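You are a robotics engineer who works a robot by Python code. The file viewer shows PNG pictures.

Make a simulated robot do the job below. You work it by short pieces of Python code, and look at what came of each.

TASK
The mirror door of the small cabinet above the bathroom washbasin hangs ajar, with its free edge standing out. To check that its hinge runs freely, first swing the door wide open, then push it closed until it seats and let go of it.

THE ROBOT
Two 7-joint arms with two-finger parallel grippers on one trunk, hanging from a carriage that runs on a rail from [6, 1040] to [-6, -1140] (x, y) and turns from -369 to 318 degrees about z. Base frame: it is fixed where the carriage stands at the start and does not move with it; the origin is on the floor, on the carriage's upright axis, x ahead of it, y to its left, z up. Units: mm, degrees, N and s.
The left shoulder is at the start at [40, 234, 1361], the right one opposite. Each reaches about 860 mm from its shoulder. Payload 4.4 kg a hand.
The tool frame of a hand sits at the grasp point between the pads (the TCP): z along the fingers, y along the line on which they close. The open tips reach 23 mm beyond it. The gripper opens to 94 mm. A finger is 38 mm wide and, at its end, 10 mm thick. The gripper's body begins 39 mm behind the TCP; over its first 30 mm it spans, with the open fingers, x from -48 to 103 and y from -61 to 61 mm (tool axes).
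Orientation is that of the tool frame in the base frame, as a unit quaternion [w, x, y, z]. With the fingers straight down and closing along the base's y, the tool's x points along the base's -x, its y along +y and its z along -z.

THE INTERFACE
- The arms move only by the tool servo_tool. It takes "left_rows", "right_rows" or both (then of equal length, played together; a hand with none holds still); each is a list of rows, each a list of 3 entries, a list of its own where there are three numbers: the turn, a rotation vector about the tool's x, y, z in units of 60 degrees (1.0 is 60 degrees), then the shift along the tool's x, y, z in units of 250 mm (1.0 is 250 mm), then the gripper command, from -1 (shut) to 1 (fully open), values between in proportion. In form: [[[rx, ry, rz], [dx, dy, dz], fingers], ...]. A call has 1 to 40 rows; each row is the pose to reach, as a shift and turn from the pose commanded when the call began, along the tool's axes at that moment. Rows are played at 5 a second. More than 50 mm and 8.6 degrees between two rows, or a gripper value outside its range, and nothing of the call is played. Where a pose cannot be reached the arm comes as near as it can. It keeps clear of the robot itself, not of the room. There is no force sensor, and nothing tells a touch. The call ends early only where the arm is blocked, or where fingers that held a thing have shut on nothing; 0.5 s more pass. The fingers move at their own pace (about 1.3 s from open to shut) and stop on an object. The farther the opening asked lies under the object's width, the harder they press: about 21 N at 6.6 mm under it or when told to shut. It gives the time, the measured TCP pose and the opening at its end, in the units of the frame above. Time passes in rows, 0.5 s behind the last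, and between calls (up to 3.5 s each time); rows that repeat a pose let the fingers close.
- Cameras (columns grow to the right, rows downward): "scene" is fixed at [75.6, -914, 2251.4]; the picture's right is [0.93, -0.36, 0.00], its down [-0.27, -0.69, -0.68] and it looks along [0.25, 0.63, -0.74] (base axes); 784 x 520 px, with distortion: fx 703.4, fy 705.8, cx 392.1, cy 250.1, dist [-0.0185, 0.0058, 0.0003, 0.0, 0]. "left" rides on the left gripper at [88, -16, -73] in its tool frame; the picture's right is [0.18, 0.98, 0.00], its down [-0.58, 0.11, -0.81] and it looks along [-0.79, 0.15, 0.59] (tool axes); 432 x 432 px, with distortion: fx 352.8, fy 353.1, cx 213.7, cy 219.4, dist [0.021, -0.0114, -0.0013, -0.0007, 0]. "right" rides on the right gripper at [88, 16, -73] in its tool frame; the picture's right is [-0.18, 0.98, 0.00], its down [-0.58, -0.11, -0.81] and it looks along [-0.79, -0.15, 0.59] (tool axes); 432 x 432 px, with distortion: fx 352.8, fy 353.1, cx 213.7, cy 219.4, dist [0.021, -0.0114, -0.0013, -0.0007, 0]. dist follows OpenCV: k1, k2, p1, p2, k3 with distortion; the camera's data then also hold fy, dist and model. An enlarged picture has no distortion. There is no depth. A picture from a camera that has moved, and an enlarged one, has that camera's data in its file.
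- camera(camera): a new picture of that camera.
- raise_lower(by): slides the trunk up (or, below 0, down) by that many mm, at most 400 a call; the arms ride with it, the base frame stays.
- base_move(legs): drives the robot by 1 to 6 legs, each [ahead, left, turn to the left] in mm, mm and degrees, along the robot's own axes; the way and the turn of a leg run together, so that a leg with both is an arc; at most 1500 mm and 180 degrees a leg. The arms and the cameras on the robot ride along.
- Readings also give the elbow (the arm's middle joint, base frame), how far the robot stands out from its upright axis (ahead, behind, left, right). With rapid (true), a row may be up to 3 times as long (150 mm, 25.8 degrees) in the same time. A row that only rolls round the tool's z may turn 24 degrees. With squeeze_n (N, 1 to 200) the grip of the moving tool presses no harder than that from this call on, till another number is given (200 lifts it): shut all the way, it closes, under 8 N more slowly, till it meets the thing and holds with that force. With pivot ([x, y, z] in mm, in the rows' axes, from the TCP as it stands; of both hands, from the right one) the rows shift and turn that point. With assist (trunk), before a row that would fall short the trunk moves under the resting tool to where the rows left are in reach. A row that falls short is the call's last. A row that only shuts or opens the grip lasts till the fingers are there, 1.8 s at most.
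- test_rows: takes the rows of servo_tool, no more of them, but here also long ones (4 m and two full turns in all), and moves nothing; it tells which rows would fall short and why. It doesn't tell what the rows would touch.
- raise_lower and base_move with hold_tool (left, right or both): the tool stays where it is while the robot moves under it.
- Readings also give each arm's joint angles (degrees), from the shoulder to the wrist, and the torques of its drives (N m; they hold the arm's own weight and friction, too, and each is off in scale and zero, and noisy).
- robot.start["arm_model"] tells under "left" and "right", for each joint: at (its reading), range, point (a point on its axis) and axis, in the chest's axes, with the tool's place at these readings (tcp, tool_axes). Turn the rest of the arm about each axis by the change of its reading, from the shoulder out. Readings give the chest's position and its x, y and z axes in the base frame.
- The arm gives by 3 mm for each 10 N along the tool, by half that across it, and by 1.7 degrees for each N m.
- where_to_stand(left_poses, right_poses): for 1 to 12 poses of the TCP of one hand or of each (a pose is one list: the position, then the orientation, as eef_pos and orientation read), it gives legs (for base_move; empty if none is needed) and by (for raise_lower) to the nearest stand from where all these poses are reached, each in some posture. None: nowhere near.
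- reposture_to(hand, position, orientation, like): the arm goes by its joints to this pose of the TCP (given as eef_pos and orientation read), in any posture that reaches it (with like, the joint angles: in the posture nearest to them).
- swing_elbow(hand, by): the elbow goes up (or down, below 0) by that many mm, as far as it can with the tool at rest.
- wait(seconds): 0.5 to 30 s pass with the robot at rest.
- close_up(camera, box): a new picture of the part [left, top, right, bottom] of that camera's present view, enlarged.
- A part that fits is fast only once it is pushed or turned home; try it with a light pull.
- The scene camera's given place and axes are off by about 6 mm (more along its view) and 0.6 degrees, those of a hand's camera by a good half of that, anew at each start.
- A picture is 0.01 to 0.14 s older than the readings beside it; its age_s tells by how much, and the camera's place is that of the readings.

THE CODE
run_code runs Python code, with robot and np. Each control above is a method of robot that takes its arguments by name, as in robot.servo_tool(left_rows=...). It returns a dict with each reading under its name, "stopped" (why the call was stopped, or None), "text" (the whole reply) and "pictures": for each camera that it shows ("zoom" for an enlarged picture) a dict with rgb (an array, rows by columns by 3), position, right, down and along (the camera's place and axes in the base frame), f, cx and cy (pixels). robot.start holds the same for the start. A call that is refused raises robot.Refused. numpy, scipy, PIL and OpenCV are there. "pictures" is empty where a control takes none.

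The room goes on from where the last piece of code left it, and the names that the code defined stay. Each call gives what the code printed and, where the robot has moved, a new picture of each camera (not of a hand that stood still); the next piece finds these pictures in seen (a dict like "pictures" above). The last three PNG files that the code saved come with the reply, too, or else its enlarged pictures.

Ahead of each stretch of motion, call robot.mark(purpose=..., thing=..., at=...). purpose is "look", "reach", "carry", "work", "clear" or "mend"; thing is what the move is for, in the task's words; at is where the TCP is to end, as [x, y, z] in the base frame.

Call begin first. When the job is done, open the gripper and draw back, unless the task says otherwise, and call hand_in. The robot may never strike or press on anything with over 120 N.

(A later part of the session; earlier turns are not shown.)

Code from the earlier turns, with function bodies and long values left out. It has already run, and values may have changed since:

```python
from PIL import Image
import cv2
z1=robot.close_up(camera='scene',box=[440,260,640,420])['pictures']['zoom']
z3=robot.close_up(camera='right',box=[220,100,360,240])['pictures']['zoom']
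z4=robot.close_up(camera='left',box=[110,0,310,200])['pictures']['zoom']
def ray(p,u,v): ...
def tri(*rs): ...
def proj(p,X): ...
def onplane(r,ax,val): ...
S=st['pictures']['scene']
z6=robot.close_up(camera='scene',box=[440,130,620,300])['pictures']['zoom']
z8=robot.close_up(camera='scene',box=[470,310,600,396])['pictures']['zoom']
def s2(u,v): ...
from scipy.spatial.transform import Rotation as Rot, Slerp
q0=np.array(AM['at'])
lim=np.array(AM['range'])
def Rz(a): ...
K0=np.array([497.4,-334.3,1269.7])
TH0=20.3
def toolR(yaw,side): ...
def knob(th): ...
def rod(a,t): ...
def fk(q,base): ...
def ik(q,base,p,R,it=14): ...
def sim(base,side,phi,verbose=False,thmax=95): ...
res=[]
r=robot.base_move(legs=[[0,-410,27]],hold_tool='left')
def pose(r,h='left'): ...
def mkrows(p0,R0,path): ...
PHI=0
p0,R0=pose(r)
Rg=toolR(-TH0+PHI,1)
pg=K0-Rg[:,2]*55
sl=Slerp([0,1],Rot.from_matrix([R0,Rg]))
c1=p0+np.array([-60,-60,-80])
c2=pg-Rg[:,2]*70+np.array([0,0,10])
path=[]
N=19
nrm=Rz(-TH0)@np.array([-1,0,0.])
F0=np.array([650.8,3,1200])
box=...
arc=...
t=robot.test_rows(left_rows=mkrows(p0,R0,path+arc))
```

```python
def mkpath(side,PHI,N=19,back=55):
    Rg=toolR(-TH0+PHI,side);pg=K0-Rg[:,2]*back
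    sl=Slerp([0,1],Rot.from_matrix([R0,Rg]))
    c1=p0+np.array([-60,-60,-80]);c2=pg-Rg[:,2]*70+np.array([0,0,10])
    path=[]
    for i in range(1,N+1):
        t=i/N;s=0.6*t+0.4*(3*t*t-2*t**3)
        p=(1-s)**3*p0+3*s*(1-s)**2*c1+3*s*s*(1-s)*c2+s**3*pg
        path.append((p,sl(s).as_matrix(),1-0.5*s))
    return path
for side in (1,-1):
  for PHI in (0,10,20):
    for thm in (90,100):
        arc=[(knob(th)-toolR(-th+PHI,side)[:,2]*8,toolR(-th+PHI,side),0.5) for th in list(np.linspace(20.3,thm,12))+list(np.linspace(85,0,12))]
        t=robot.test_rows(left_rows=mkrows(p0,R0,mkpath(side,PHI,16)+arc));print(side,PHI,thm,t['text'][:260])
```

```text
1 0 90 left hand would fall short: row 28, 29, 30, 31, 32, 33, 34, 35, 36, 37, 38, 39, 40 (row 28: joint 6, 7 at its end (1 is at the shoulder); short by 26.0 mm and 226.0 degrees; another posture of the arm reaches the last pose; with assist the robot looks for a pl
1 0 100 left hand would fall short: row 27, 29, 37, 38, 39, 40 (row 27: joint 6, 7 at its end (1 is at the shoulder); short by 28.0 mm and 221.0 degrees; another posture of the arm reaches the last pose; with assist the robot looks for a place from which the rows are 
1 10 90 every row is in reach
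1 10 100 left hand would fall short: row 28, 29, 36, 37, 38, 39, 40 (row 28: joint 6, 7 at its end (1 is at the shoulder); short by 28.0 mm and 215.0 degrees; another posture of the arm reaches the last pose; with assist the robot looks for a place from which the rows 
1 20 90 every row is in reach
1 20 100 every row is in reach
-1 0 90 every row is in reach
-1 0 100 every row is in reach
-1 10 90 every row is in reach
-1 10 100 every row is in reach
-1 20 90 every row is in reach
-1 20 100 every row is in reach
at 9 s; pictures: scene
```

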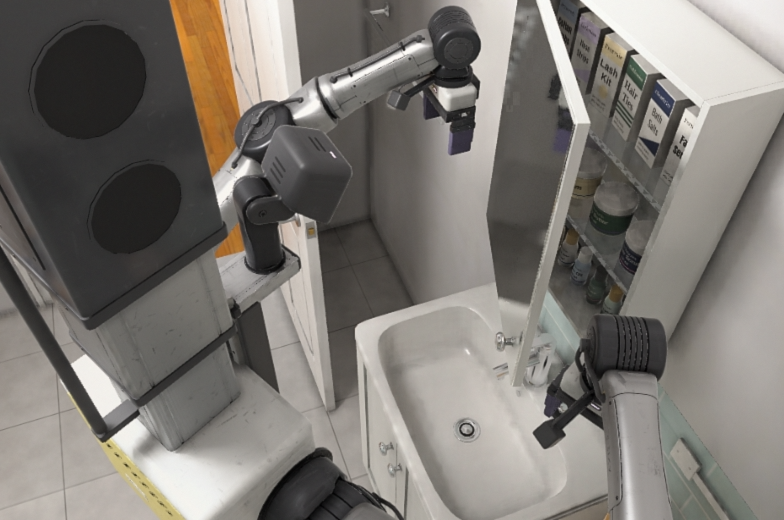

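```python
SIDE=-1;PHI=8
path=mkpath(SIDE,PHI,18,back=58)
cl=[round(float(((p+box@R.T-F0)@nrm).min())) for p,R,g in path];print(cl)
assert min(cl)>35
robot.mark(purpose='reach',thing='knob of the mirror door',at=path[-1][0].tolist())
r=robot.servo_tool(left_rows=mkrows(p0,R0,path));print(r['text']);print(path[-1][0])
zk=robot.close_up(camera='left',box=[90,0,330,240])['pictures']['zoom'];Image.fromarray(zk['rgb']).resize((864,864),Image.LANCZOS).save('zk.png')
zs=robot.close_up(camera='scene',box=[400,280,570,393])['pictures']['zoom'];Image.fromarray(zs['rgb']).save('zs.png')
```

```text
[40, 46, 52, 59, 67, 76, 82, 83, 83, 83, 83, 82, 80, 78, 75, 69, 64, 59]
time: 12.8
left_eef_pos: [438.2, -321.4, 1270.7]
left_orientation: [0.443, -0.441, 0.552, -0.551]
left_grip_width: 71.2
left_joint angles: [49.4, 7.4, -71.7, 124.1, -16.0, -65.9, 147.1]
left_joint torques: [15.06, -3.84, 5.85, 4.41, -0.64, 0.46, -0.01]
left_elbow: [176.9, -12.3, 1124.8]
right_eef_pos: [474.7, -591.8, 1445.8]
right_orientation: [0.001, -0.236, 0.972, 0.0]
right_grip_width: 94.0
right_joint angles: [2.3, 116.0, 24.8, 118.1, -53.9, 99.1, -143.7]
right_joint torques: [6.42, 14.14, 7.14, -4.73, 0.02, 0.03, -0.05]
right_elbow: [310.4, -865.6, 1538.0]
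left joints allow a turn about the tool's z of: [240.0, -60.0]
trunk travel left (down, up): [-498.0, 272.0]
robot x, y, heading: [-1.0, -390.3, 27.1]
stands out: [453.0, 94.0, 332.0, 648.0]
chest position: [-2.3, -389.6, 1361.6]
chest axes: [[0.8892, 0.4576, -0.0001], [-0.4576, 0.8892, -0.0001], [0.0, 0.0001, 1.0]]
[ 440.73135668 -321.9442376  1269.7       ]
at 13 s; pictures: scene, left, zk.png, zs.png
```

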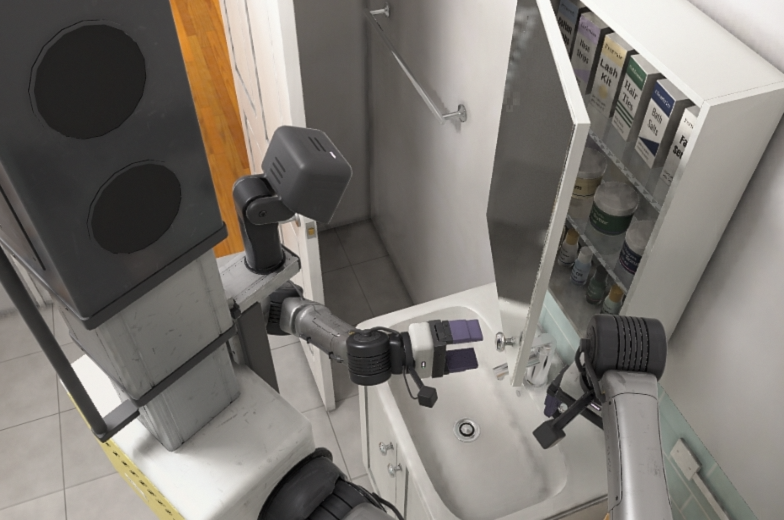

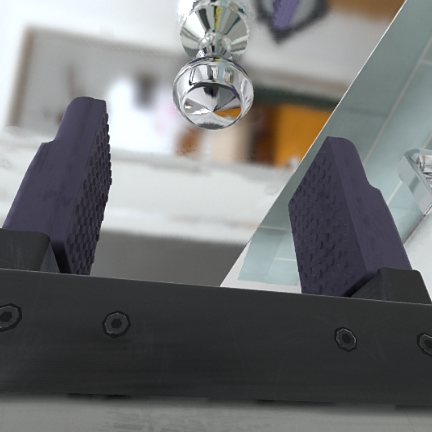

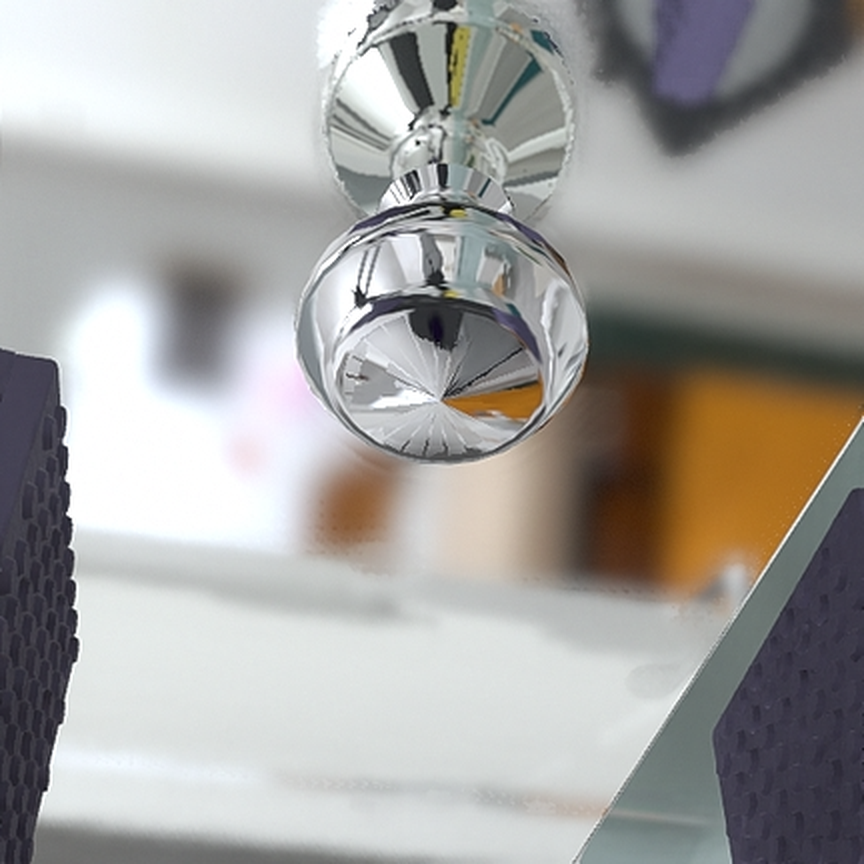

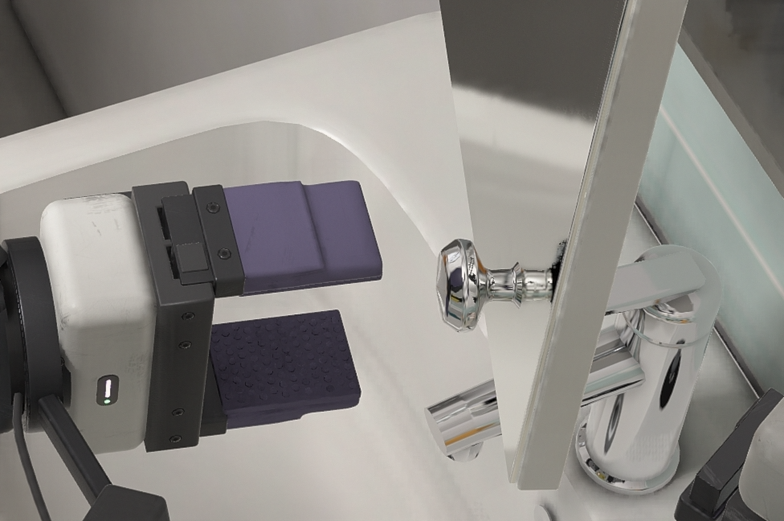

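```python
print('apex',tri(ray(zk,441/2,402/2),ray(z3,294,164)), tri(ray(zk,441/2,402/2),ray(z3,294,164),ray(z8,147,196)))
print('head',tri(ray(zk,441/2,333/2),ray(z3,281,186)), tri(ray(zk,441/2,333/2),ray(z3,281,186),ray(z8,184,194)))
print('base',tri(ray(zk,446/2,218/2),ray(z3,255,234)), tri(ray(zk,446/2,218/2),ray(z3,255,234),ray(z8,255,193)))
Kc=tri(ray(zk,441/2,333/2),ray(z3,281,186))[0]
print('dia',(588-295)/2/zk['f']*((Kc-zk['position'])@zk['along']), 122/z8['f']*((Kc-z8['position'])@z8['along']))
p1,R1=pose(r)
for x in(-19,19):
  for y in(-35.6,35.6): print(x,y,(p1+R1@[x,y,23]).round(),proj(zs,p1+R1@[x,y,23]).round())
print('knob in zs',proj(zs,Kc))
L=seen['left']
for zz in (1195,1198,1201):
    a=onplane(ray(L,407,0),2,zz);b=onplane(ray(L,222,284),2,zz);print(a,b,np.degrees(np.arctan2(*(b-a)[:2])))
Image.fromarray(L['rgb']).resize((864,864),Image.LANCZOS).save('l.png')
```

```text
apex (array([ 492.6, -327.9, 1268.7]), [0.3, 0.3]) (array([ 489.6, -330.5, 1268.6]), [1.5, 3.1, 4.1])
head (array([ 501.4, -332.1, 1269.1]), [0.3, 0.3]) (array([ 499.2, -334.2, 1268.7]), [1.1, 2.7, 3.7])
base (array([ 522.1, -339.5, 1268.9]), [0.0, 0.0]) (array([ 518.4, -341.6, 1269.1]), [1.0, 3.0, 3.6])
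dia 35.69459265514533 34.469378547956225
-19 -35.6 [ 465. -308. 1306.] [356. 188.]
-19 35.6 [ 465. -308. 1235.] [339. 301.]
19 -35.6 [ 456. -345. 1306.] [381. 274.]
19 35.6 [ 457. -345. 1235.] [362. 385.]
knob in zs [464.87246702 268.80121989]
[ 515.5 -377.7 1195. ] [ 649.2  -18.9 1195. ] 20.436952833950528
[ 510.  -378.2 1198. ] [ 639.3  -31.2 1198. ] 20.4365245026601
[ 504.5 -378.6 1201. ] [ 629.3  -43.6 1201. ] 20.432239707456457
at 13 s; pictures: l.png
```

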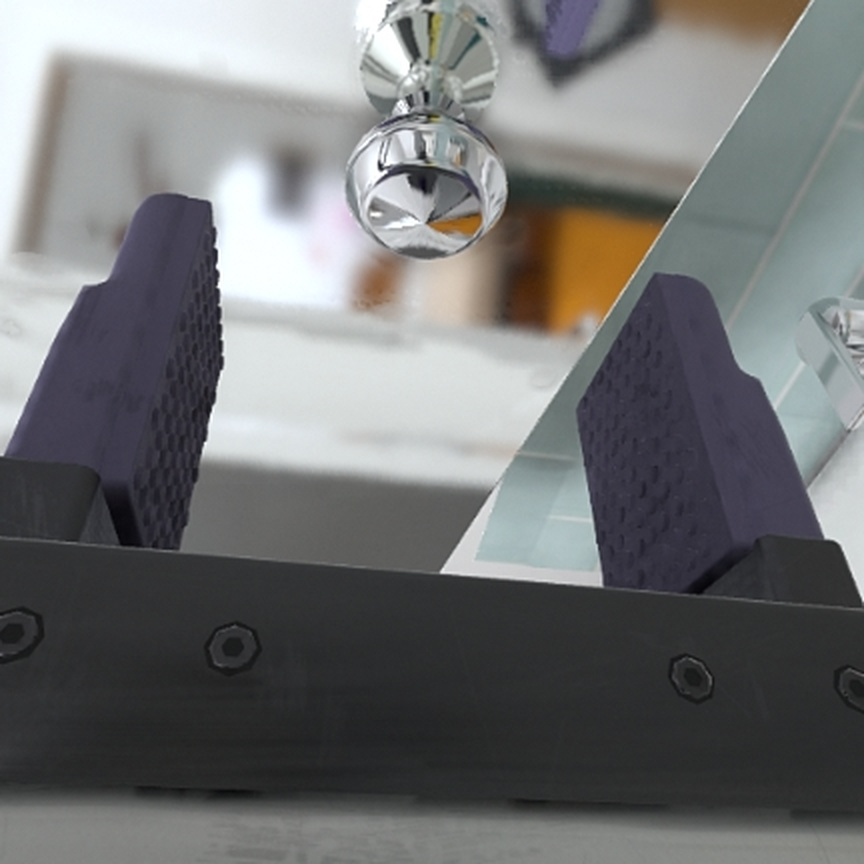

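```python
zr=robot.close_up(camera='right',box=[260,150,370,260])['pictures']['zoom'];Image.fromarray(zr['rgb']).resize((864,864),Image.LANCZOS).save('zr.png')
Image.fromarray(z3['rgb']).resize((864,864),Image.LANCZOS).save('z3b.png')
zt2=robot.close_up(camera='scene',box=[520,60,650,146])['pictures']['zoom'];Image.fromarray(zt2['rgb']).save('zt2.png')
```

```text
at 13 s; pictures: zr.png, z3b.png, zt2.png
```

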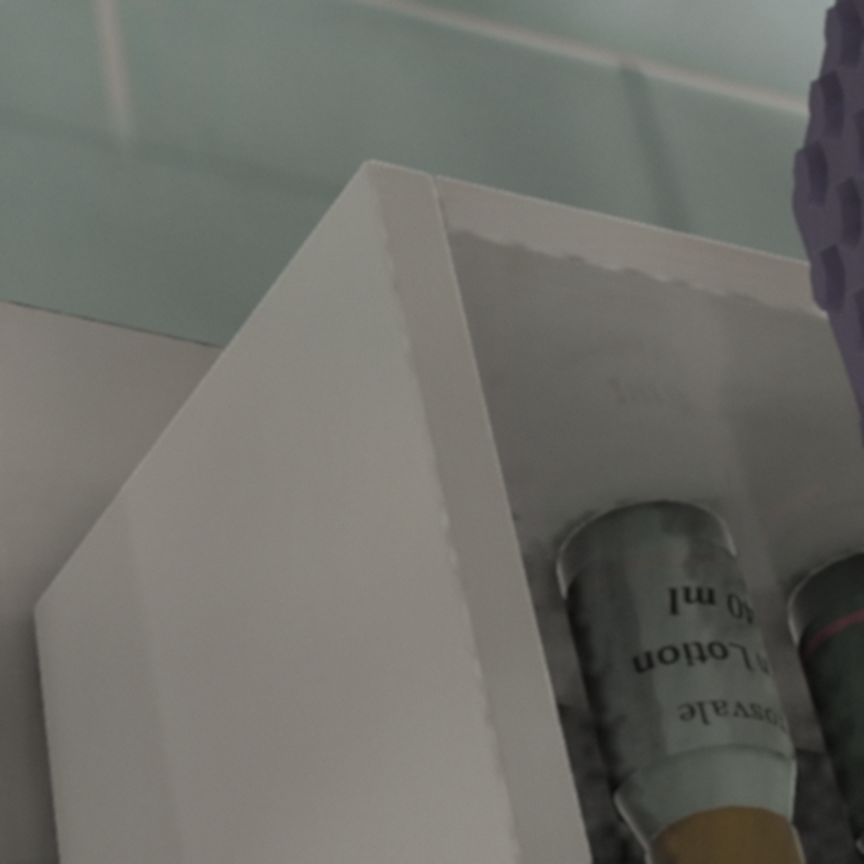

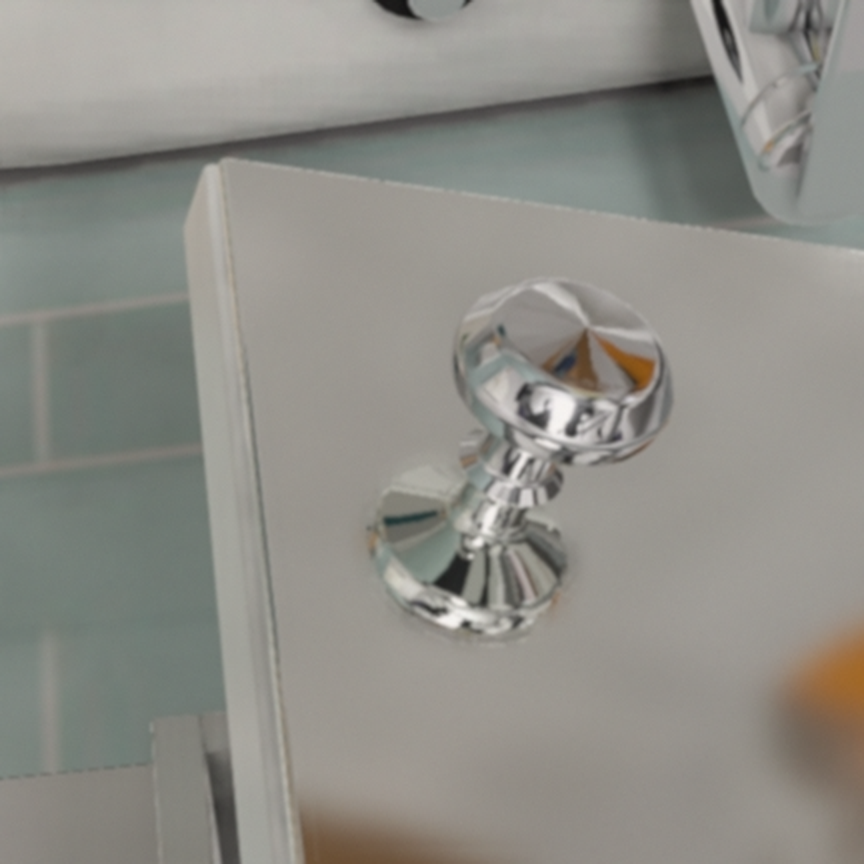

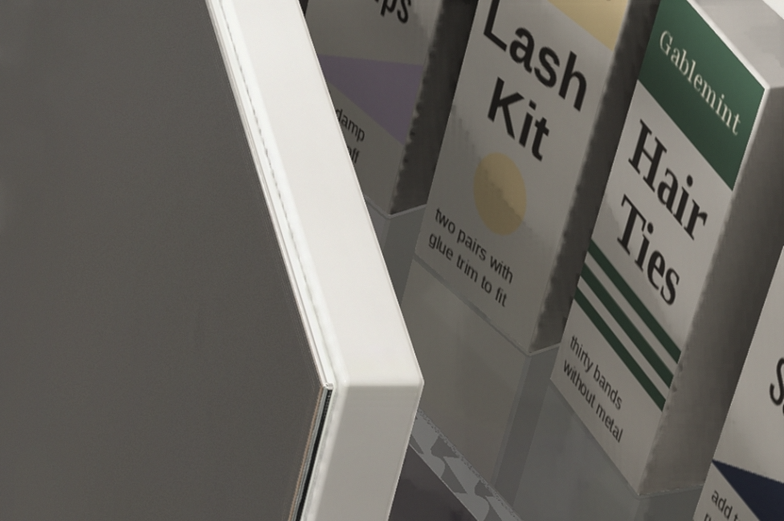

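```python
Cc=tri(ray(zr,369/2,159/2),ray(z3,151/2,720/2));print('cab corner',Cc)
# scene camera correction from known points
from scipy.optimize import least_squares
obs=[(z8,(184,194),Kc),(z1,(594,359),Cc[0]),(zs,(340,311),p1+R1@[-19,35.6,23]),(zs,(361,395),p1+R1@[19,35.6,23]),(zs,(383,279),p1+R1@[19,-35.6,23])]
def corr(p,v):
    Rr=Rot.from_rotvec(v[:3],degrees=True).as_matrix();q=dict(p)
    for k in('right','down','along'):q[k]=Rr@p[k]
    q['position']=p['position']+v[3:];return q
def f(v): return np.r_[np.concatenate([(proj(corr(p,v),X)-uv)/p['f']*1200/1.5 for p,uv,X in obs]),v[:3]/0.4,v[3:]/5]
CV=least_squares(f,np.zeros(6)).x;print(CV,f(CV).round(1))
c=lambda p:corr(p,CV)
A=tri(ray(c(z8),244,451),ray(z3,223/2,158/2));print('mirror free corner',A)
B=tri(ray(c(z6),257,261),ray(z4,267,156));print('mirror hinge corner',B)
C1=tri(ray(c(z8),257,461),ray(z3,205/2,166/2));C2=tri(ray(c(z8),307,460),ray(z3,184/2,228/2));print('door edge',C1,C2)
print('W',np.linalg.norm((A[0]-B[0])[:2]),np.degrees(np.arctan2(*(B[0]-A[0])[:2])))
print('cab front',onplane(ray(c(z1),594,359),2,Cc[0][2]),onplane(ray(c(z1),415,97),2,Cc[0][2]),onplane(ray(zr,808/2,263/2),2,Cc[0][2]))
dn=Rz(-20.4)@np.array([1,0,0.]);du=Rz(-20.4)@np.array([0,1,0.])
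for d in (0,4,11,18):
    Hh=B[0]+dn*d+du*2
    print(d,Hh.round(1),'closed back corner',(Hh+Rz(20.4)@(C2[0]-Hh)).round(1),'knob closed',(Hh+Rz(20.4)@(Kc-Hh)).round(1),'knob 90',(Hh+Rz(-69.6)@(Kc-Hh)).round(1))
```

```text
cab corner (array([ 660.5, -412. , 1209. ]), [0.5, 0.5])
[ 0.11845254 -0.16968824  0.37075049  3.13205146  1.61188127 -4.48518466] [ 1.1 -1.2 -2.  -1.   0.3  0.2  0.8  0.4 -0.   1.5  0.3 -0.4  0.9  0.6
  0.3 -0.9]
mirror free corner (array([ 502.5, -380.7, 1204.3]), [0.3, 0.3])
mirror hinge corner (array([6.4410e+02, 1.2000e+00, 1.2114e+03]), [1.6, 1.6])
door edge (array([ 505.1, -384. , 1202.5]), [0.3, 0.3]) (array([ 518.3, -389.2, 1203.1]), [0.2, 0.2])
W 407.3059906262121 20.3436566648907
cab front [ 662.5 -414.6 1209. ] [ 663.1 -221.7 1209. ] [ 660.9 -330.7 1209. ]
0 [ 644.8    3.1 1211.4] closed back corner [ 663.  -408.7 1203.1] knob closed [ 627.2 -361.1 1269.1] knob 90 [ 280.7   20.6 1269.1]
4 [ 648.5    1.7 1211.4] closed back corner [ 662.7 -410.1 1203.1] knob closed [ 627.  -362.5 1269.1] knob 90 [ 284.4   23.3 1269.1]
11 [ 6.5510e+02 -8.0000e-01  1.2114e+03] closed back corner [ 662.3 -412.5 1203.1] knob closed [ 626.5 -364.9 1269.1] knob 90 [ 291.    27.8 1269.1]
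18 [ 661.7   -3.2 1211.4] closed back corner [ 661.8 -415.  1203.1] knob closed [ 626.1 -367.3 1269.1] knob 90 [ 297.5   32.4 1269.1]
at 13 s; pictures: none, as the robot has not moved
```

```python
K0=np.array([500.5,-332.3,1269.2]);H=np.array([659.,1,0]);TH0=20.4
Rg=toolR(-TH0+PHI,SIDE);pg=K0-Rg[:,2]*9.5
path=[(p1+(pg-p1)*s,Rg,g) for s,g in[(0.2,0.45),(0.48,0.35),(0.75,0.25),(0.93,0.2),(1,0.15)]]+[(pg,Rg,-1)]
robot.mark(purpose='reach',thing='knob of the mirror door',at=pg.tolist())
r=robot.servo_tool(left_rows=mkrows(p1,R1,path));print(r['text']);print(pg)
zs2=robot.close_up(camera='scene',box=[400,280,570,393])['pictures']['zoom'];Image.fromarray(zs2['rgb']).save('zs.png')
Lg=robot.camera(camera='left')['pictures']['left'];Image.fromarray(Lg['rgb']).resize((864,864),Image.LANCZOS).save('l.png')
```

```text
time: 14.9
left_eef_pos: [493.0, -328.9, 1269.3]
left_orientation: [-0.443, 0.446, -0.548, 0.552]
left_grip_width: 33.2
left_joint angles: [51.8, 3.6, -70.3, 113.2, -15.1, -59.5, 148.6]
left_joint torques: [13.93, -3.91, 5.01, 3.2, -0.14, 0.23, -0.14]
left_elbow: [196.5, -29.9, 1134.9]
right_eef_pos: [474.9, -591.7, 1445.9]
right_orientation: [0.001, -0.236, 0.972, 0.0]
right_grip_width: 94.0
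right_joint angles: [2.3, 116.0, 24.8, 118.1, -54.0, 99.0, -143.7]
right_joint torques: [6.25, 13.42, 7.17, -4.06, 0.0, 0.02, -0.02]
right_elbow: [310.4, -865.6, 1538.0]
left joints allow a turn about the tool's z of: [230.0, -60.0]
trunk travel left (down, up): [-498.0, 272.0]
robot x, y, heading: [-1.0, -390.2, 27.1]
stands out: [499.0, 94.0, 304.0, 649.0]
chest position: [-2.0, -389.4, 1362.0]
chest axes: [[0.8892, 0.4576, 0.0003], [-0.4576, 0.8892, -0.0001], [-0.0003, 0.0, 1.0]]
[ 491.22161336 -330.26001439 1269.2       ]
at 15 s; pictures: scene, left, zs.png, l.png
```

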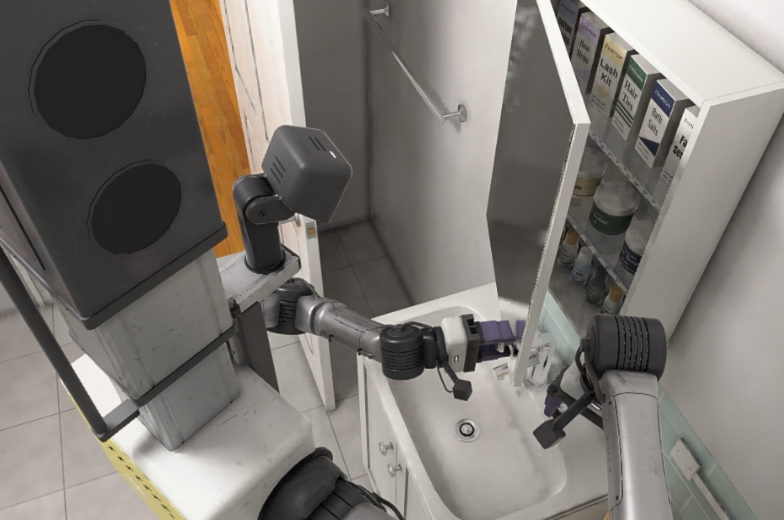

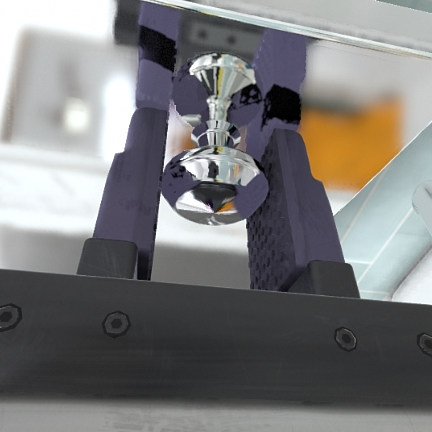

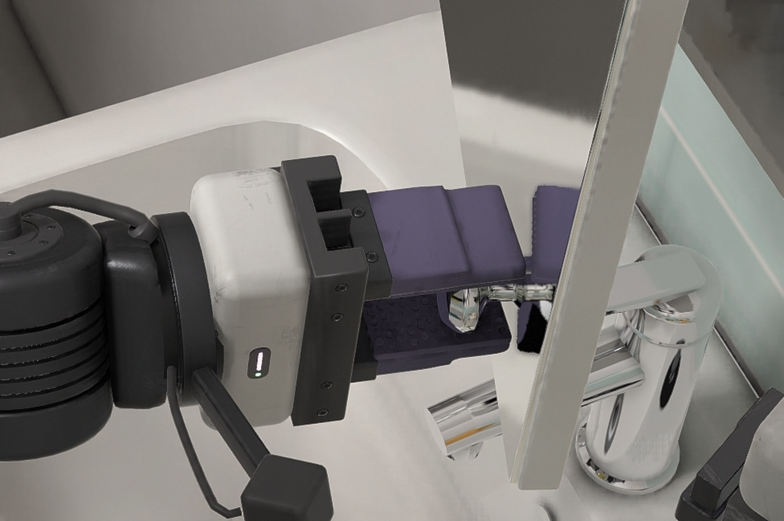

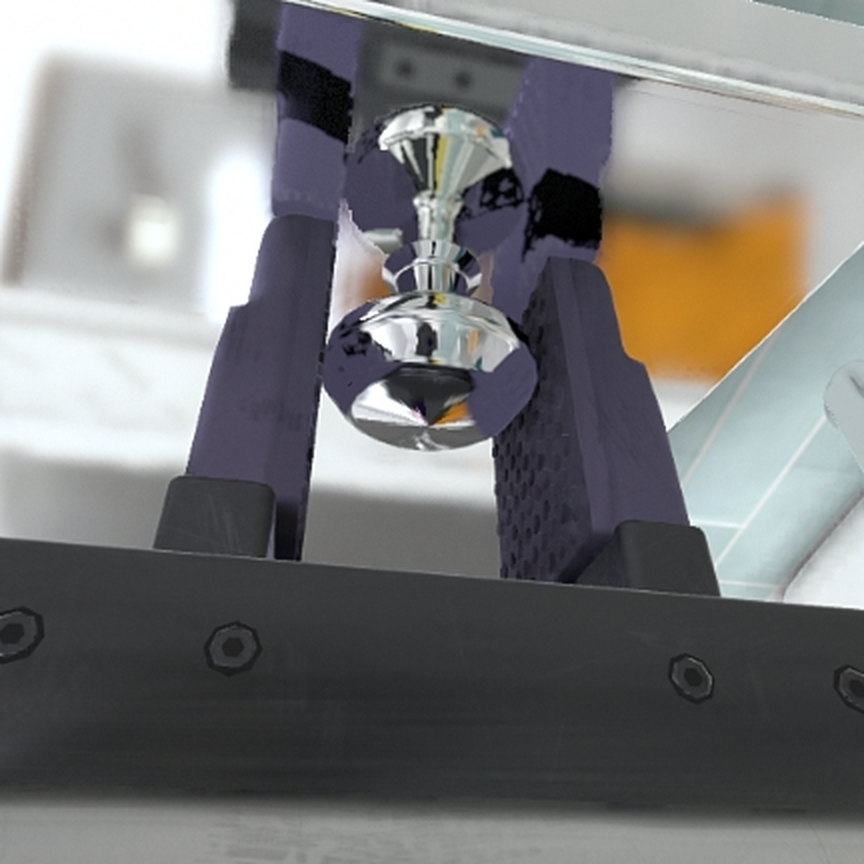

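```python
pG,RG=pose(r)
def doorpose(th,Hh=None):
    Hh=H if Hh is None else Hh
    Q=Rz(-(th-TH0));return Hh+Q@(pG-Hh),Q@RG
def ease(a,b,n,k=0.6):
    t=np.arange(1,n+1)/n;return a+(b-a)*((1-k)*t+k*(3*t*t-2*t**3))
t=robot.test_rows(left_rows=mkrows(pG,RG,[(*doorpose(th),-1) for th in list(np.linspace(24,94,20))+list(np.linspace(90,-0.5,20))]));print(t['text'])
if 'every row' in t['text']:
    robot.mark(purpose='work',thing='mirror door: swing it wide open',at=doorpose(60)[0].tolist())
    r=robot.servo_tool(left_rows=mkrows(pG,RG,[(*doorpose(th),-1) for th in ease(TH0,60,16)]));print(r['text']);print(doorpose(60)[0])
    L60=robot.camera(camera='left')['pictures']['left'];Image.fromarray(L60['rgb']).resize((864,864),Image.LANCZOS).save('l.png')
```

```text
every row is in reach
time: 18.6
left_eef_pos: [315.7, -153.2, 1269.9]
left_orientation: [-0.227, 0.227, -0.668, 0.671]
left_grip_width: 33.2
left_joint angles: [72.0, 57.3, -87.4, 133.4, 19.9, 4.5, 144.4]
left_joint torques: [12.82, 7.24, 7.47, -6.5, 0.42, -2.61, 0.09]
left_elbow: [-15.8, 200.8, 1289.4]
right_eef_pos: [473.0, -591.0, 1445.6]
right_orientation: [0.0, -0.236, 0.972, 0.0]
right_grip_width: 94.0
right_joint angles: [2.3, 116.0, 24.8, 118.1, -54.0, 99.1, -143.7]
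right_joint torques: [6.26, 14.43, 7.09, -4.46, 0.06, 0.01, -0.05]
right_elbow: [310.4, -865.6, 1538.0]
left joints allow a turn about the tool's z of: [360.0, -80.0]
trunk travel left (down, up): [-498.0, 272.0]
robot x, y, heading: [-1.0, -390.3, 27.1]
stands out: [430.0, 94.0, 600.0, 648.0]
chest position: [-4.4, -389.7, 1361.8]
chest axes: [[0.8891, 0.4577, -0.0017], [-0.4577, 0.8891, 0.0001], [0.0016, 0.0007, 1.0]]
[ 320.80862748 -147.37993649 1269.3       ]
at 19 s; pictures: scene, left, l.png
```

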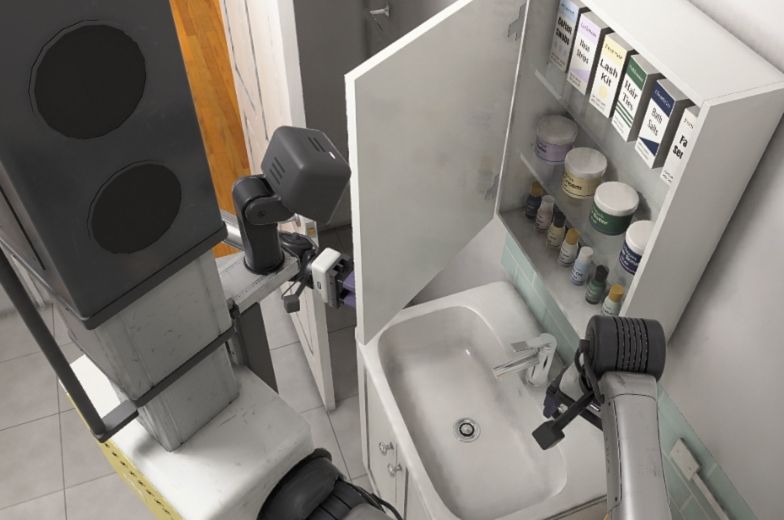

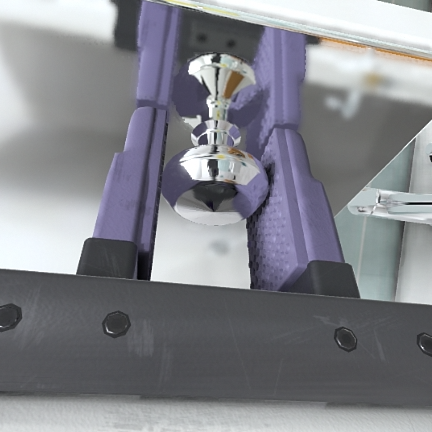

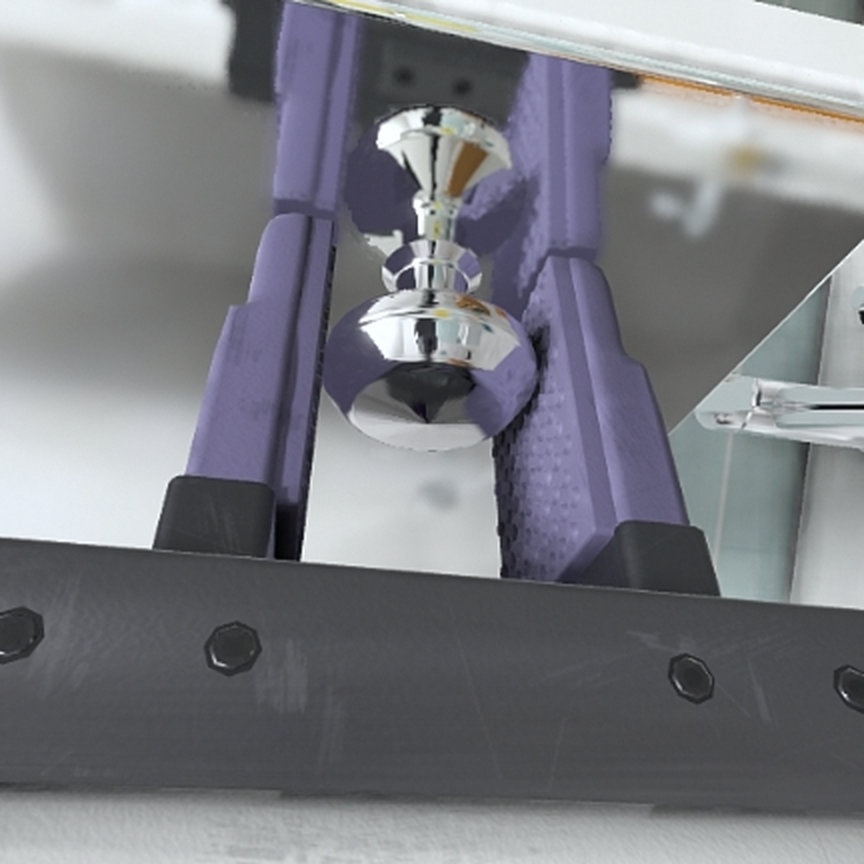

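```python
pc,Rc=doorpose(60)
Hold=H.copy();H=np.array([648.,5.5,0])
ths=ease(60,89.5,13)
path=[(*doorpose(th,Hold+(H-Hold)*min(1,(i+1)/2)),-1) for i,th in enumerate(ths)]
t=robot.test_rows(left_rows=mkrows(pc,Rc,path+[(*doorpose(th),-1) for th in [95,100]+list(np.linspace(95,-0.5,22))]));print(t['text'])
if 'every row' in t['text']:
    robot.mark(purpose='work',thing='mirror door: swing it wide open',at=path[-1][0].tolist())
    r=robot.servo_tool(left_rows=mkrows(pc,Rc,path));print(r['text']);pc,Rc=path[-1][:2];print(pc)
    L90=robot.camera(camera='left')['pictures']['left'];Image.fromarray(L90['rgb']).resize((864,864),Image.LANCZOS).save('l.png')
    zo=robot.close_up(camera='scene',box=[200,0,600,300])['pictures']['zoom'];Image.fromarray(zo['rgb']).save('zo.png')
```

```text
every row is in reach
time: 21.4
left_eef_pos: [280.3, 30.0, 1269.7]
left_orientation: [-0.052, 0.053, -0.705, 0.705]
left_grip_width: 33.2
left_joint angles: [90.7, 65.0, -105.8, 101.5, 2.0, 72.5, 164.5]
left_joint torques: [12.74, -0.83, 7.14, -1.25, 0.38, -0.87, 0.15]
left_elbow: [-57.9, 213.5, 1353.9]
right_eef_pos: [474.4, -590.2, 1445.9]
right_orientation: [0.001, -0.236, 0.972, 0.0]
right_grip_width: 94.0
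right_joint angles: [2.3, 116.0, 24.8, 118.1, -54.0, 99.1, -143.7]
right_joint torques: [6.17, 13.79, 6.89, -4.89, 0.08, 0.02, -0.04]
right_elbow: [310.4, -865.6, 1538.0]
left joints allow a turn about the tool's z of: [360.0, -10.0]
trunk travel left (down, up): [-498.0, 272.0]
robot x, y, heading: [-1.0, -390.2, 27.1]
stands out: [553.0, 94.0, 636.0, 648.0]
chest position: [-2.4, -390.1, 1362.1]
chest axes: [[0.8891, 0.4577, -0.0001], [-0.4577, 0.8891, 0.0004], [0.0002, -0.0003, 1.0]]
[ 280.30763389   31.00850655 1269.3       ]
at 21 s; pictures: scene, left, l.png, zo.png
```

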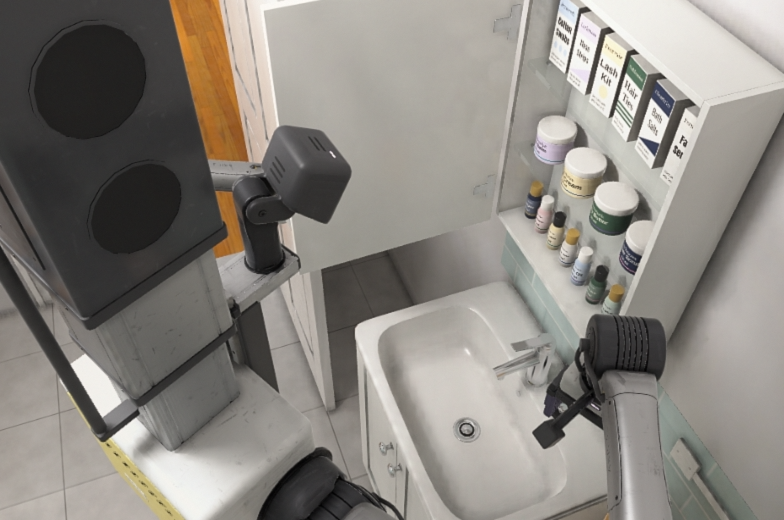

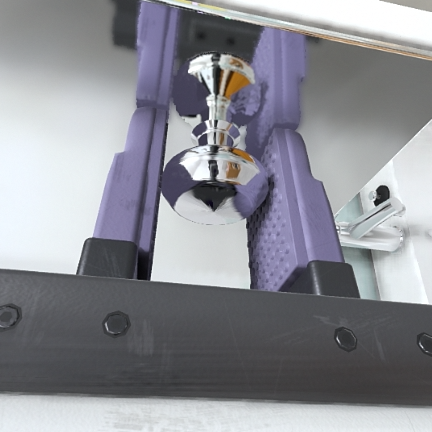

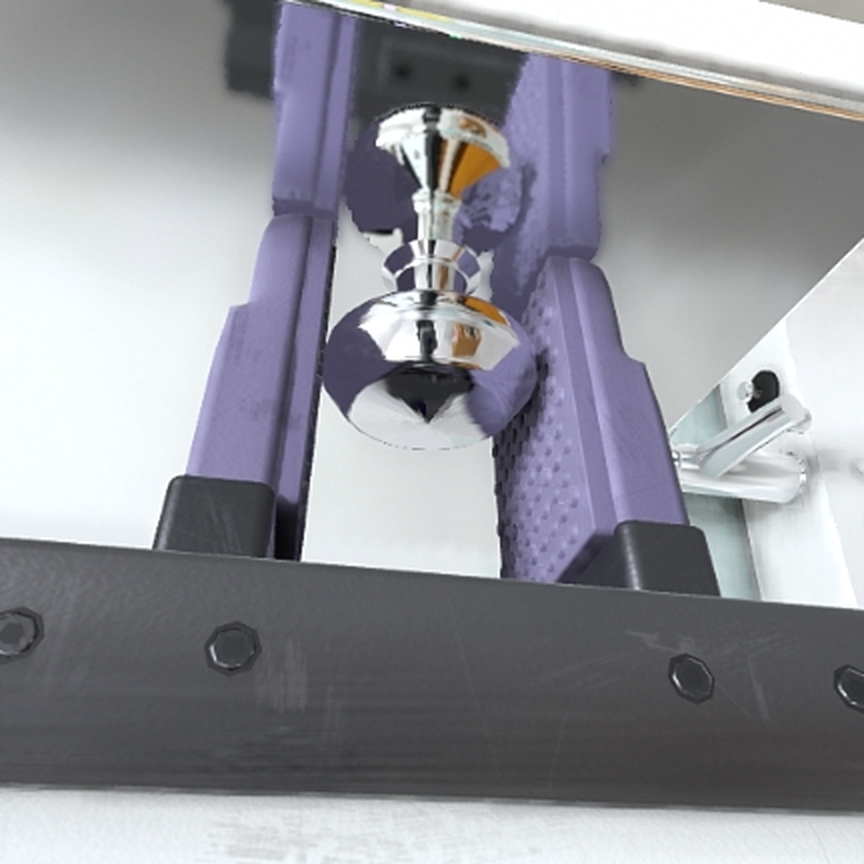

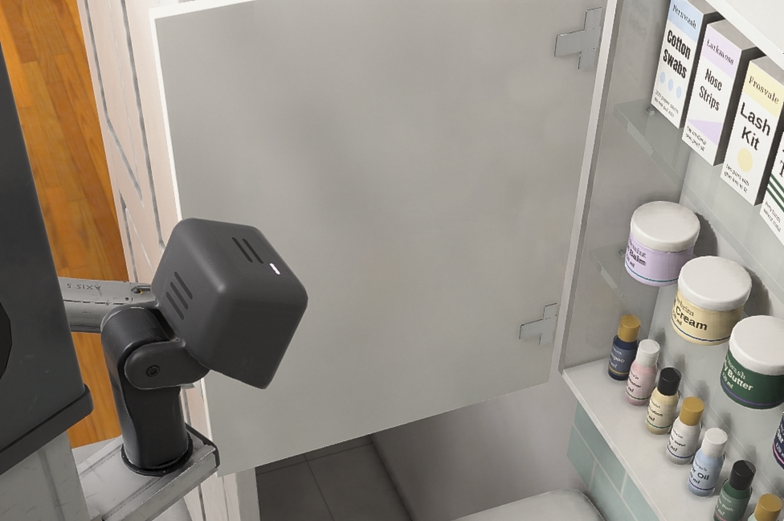

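```python
ths=list(ease(89.5,1.2,31,0.75))+[0.6,0.1,-0.3]
path=[(*doorpose(th),-1) for th in ths]
t=robot.test_rows(left_rows=mkrows(pc,Rc,path));print(t['text'])
if 'every row' in t['text']:
    robot.mark(purpose='work',thing='mirror door: push it closed until it seats',at=path[-1][0].tolist())
    r=robot.servo_tool(left_rows=mkrows(pc,Rc,path));print(r['text']);pc,Rc=path[-1][:2];print(pc)
    L0=robot.camera(camera='left')['pictures']['left'];Image.fromarray(L0['rgb']).resize((864,864),Image.LANCZOS).save('l.png')
    zc=robot.close_up(camera='scene',box=[620,50,750,136])['pictures']['zoom'];Image.fromarray(zc['rgb']).save('zc.png')
    zr2=robot.close_up(camera='right',box=[260,150,370,260])['pictures']['zoom'];Image.fromarray(zr2['rgb']).resize((864,864),Image.LANCZOS).save('zr.png')
```

```text
every row is in reach
time: 28.5
left_eef_pos: [616.2, -362.9, 1268.9]
left_orientation: [0.534, -0.532, 0.462, -0.467]
left_grip_width: 33.2
left_joint angles: [53.4, -18.0, -64.7, 78.3, -32.9, -61.6, 154.5]
left_joint torques: [13.68, -6.89, 4.16, 2.51, 0.4, 0.21, -0.1]
left_elbow: [245.8, -157.8, 1164.6]
right_eef_pos: [474.1, -590.2, 1445.7]
right_orientation: [0.001, -0.236, 0.972, 0.0]
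right_grip_width: 94.0
right_joint angles: [2.3, 116.0, 24.8, 118.1, -54.0, 99.1, -143.7]
right_joint torques: [6.65, 13.6, 7.41, -4.42, -0.05, 0.01, 0.01]
right_elbow: [310.4, -865.6, 1538.0]
left joints allow a turn about the tool's z of: [360.0, -20.0]
trunk travel left (down, up): [-498.0, 272.0]
robot x, y, heading: [-1.0, -390.2, 27.1]
stands out: [591.0, 94.0, 307.0, 648.0]
chest position: [-2.7, -390.1, 1362.0]
chest axes: [[0.8891, 0.4578, -0.0004], [-0.4578, 0.8891, 0.0005], [0.0006, -0.0002, 1.0]]
[ 621.20816298 -362.1010847  1269.3       ]
at 29 s; pictures: scene, left, l.png, zc.png, zr.png
```

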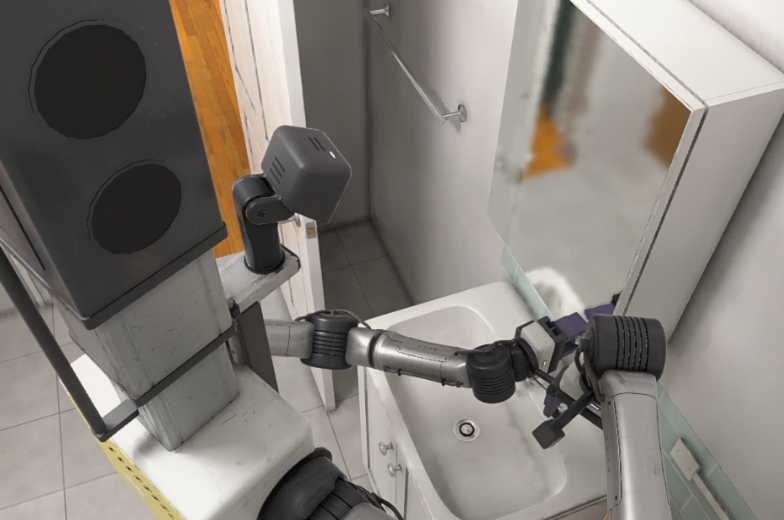

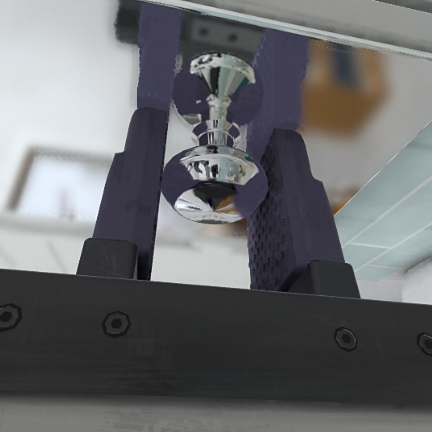

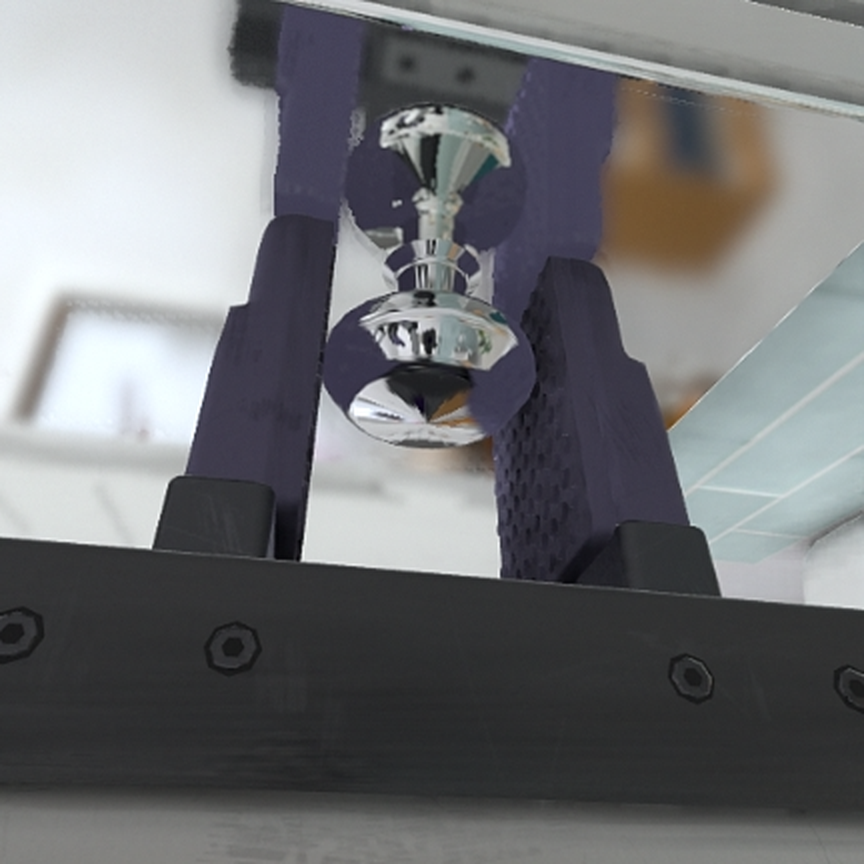

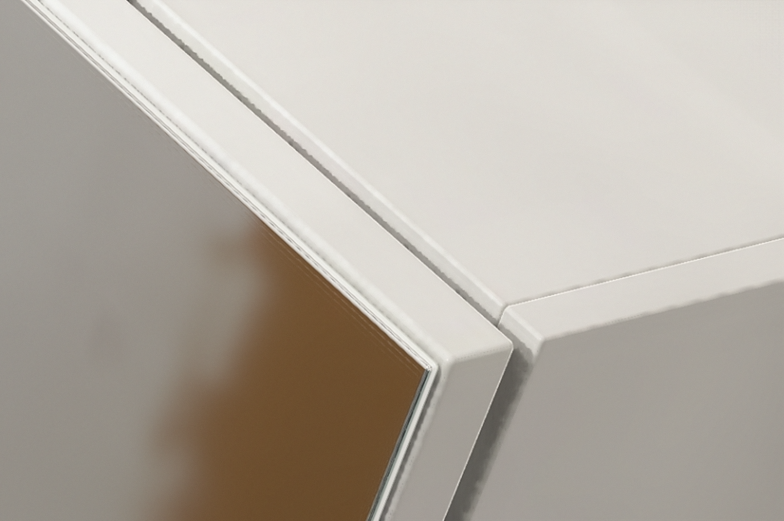

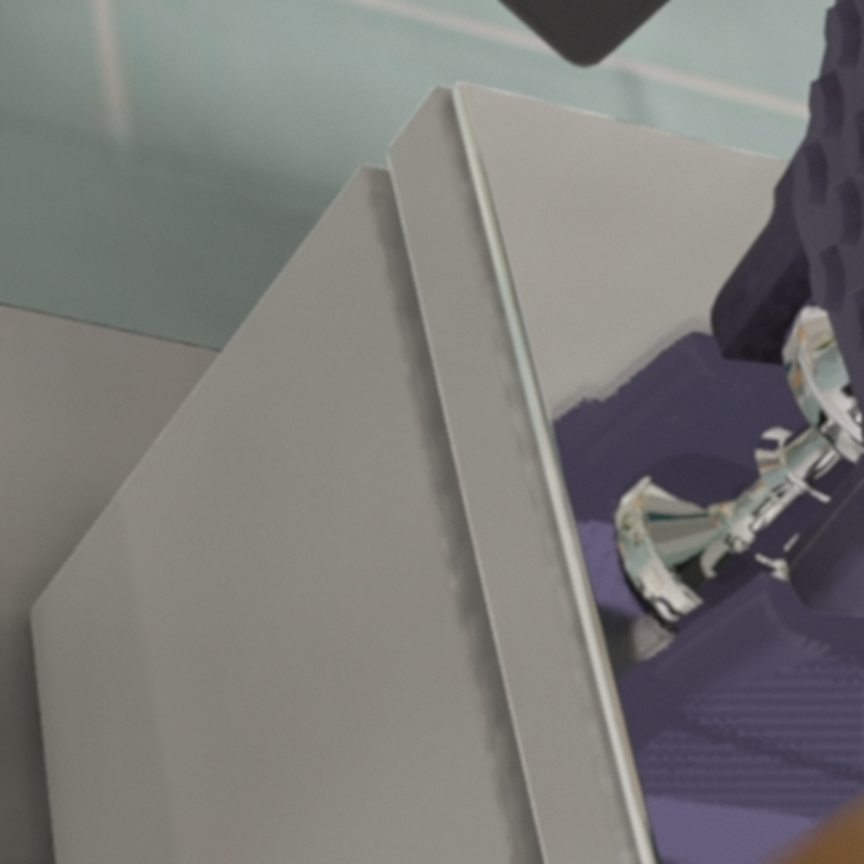

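```python
zd=robot.close_up(camera='scene',box=[560,0,690,86])['pictures']['zoom'];Image.fromarray(zd['rgb']).resize((1568,1042),Image.LANCZOS).save('zd.png')
Image.fromarray(zc['rgb']).resize((1568,1042),Image.LANCZOS).save('zc.png')
def topview(p,zt=1753,xs=np.arange(640,700,0.1),ys=np.arange(-130,-425,-0.5)):
    X,Y=np.meshgrid(xs,ys);D=np.stack([X,Y,np.full_like(X,zt)],-1)-p['position']
    a=D@p['along'];u=p['cx']+p['f']*(D@p['right'])/a;v=p['cy']+p['f']*(D@p['down'])/a
    return cv2.remap(p['rgb'],u.astype('f4'),v.astype('f4'),cv2.INTER_LINEAR)
Image.fromarray(np.hstack([topview(zd),topview(zc)])).save('tv.png')
```

```text
at 29 s; pictures: zd.png, zc.png, tv.png
```

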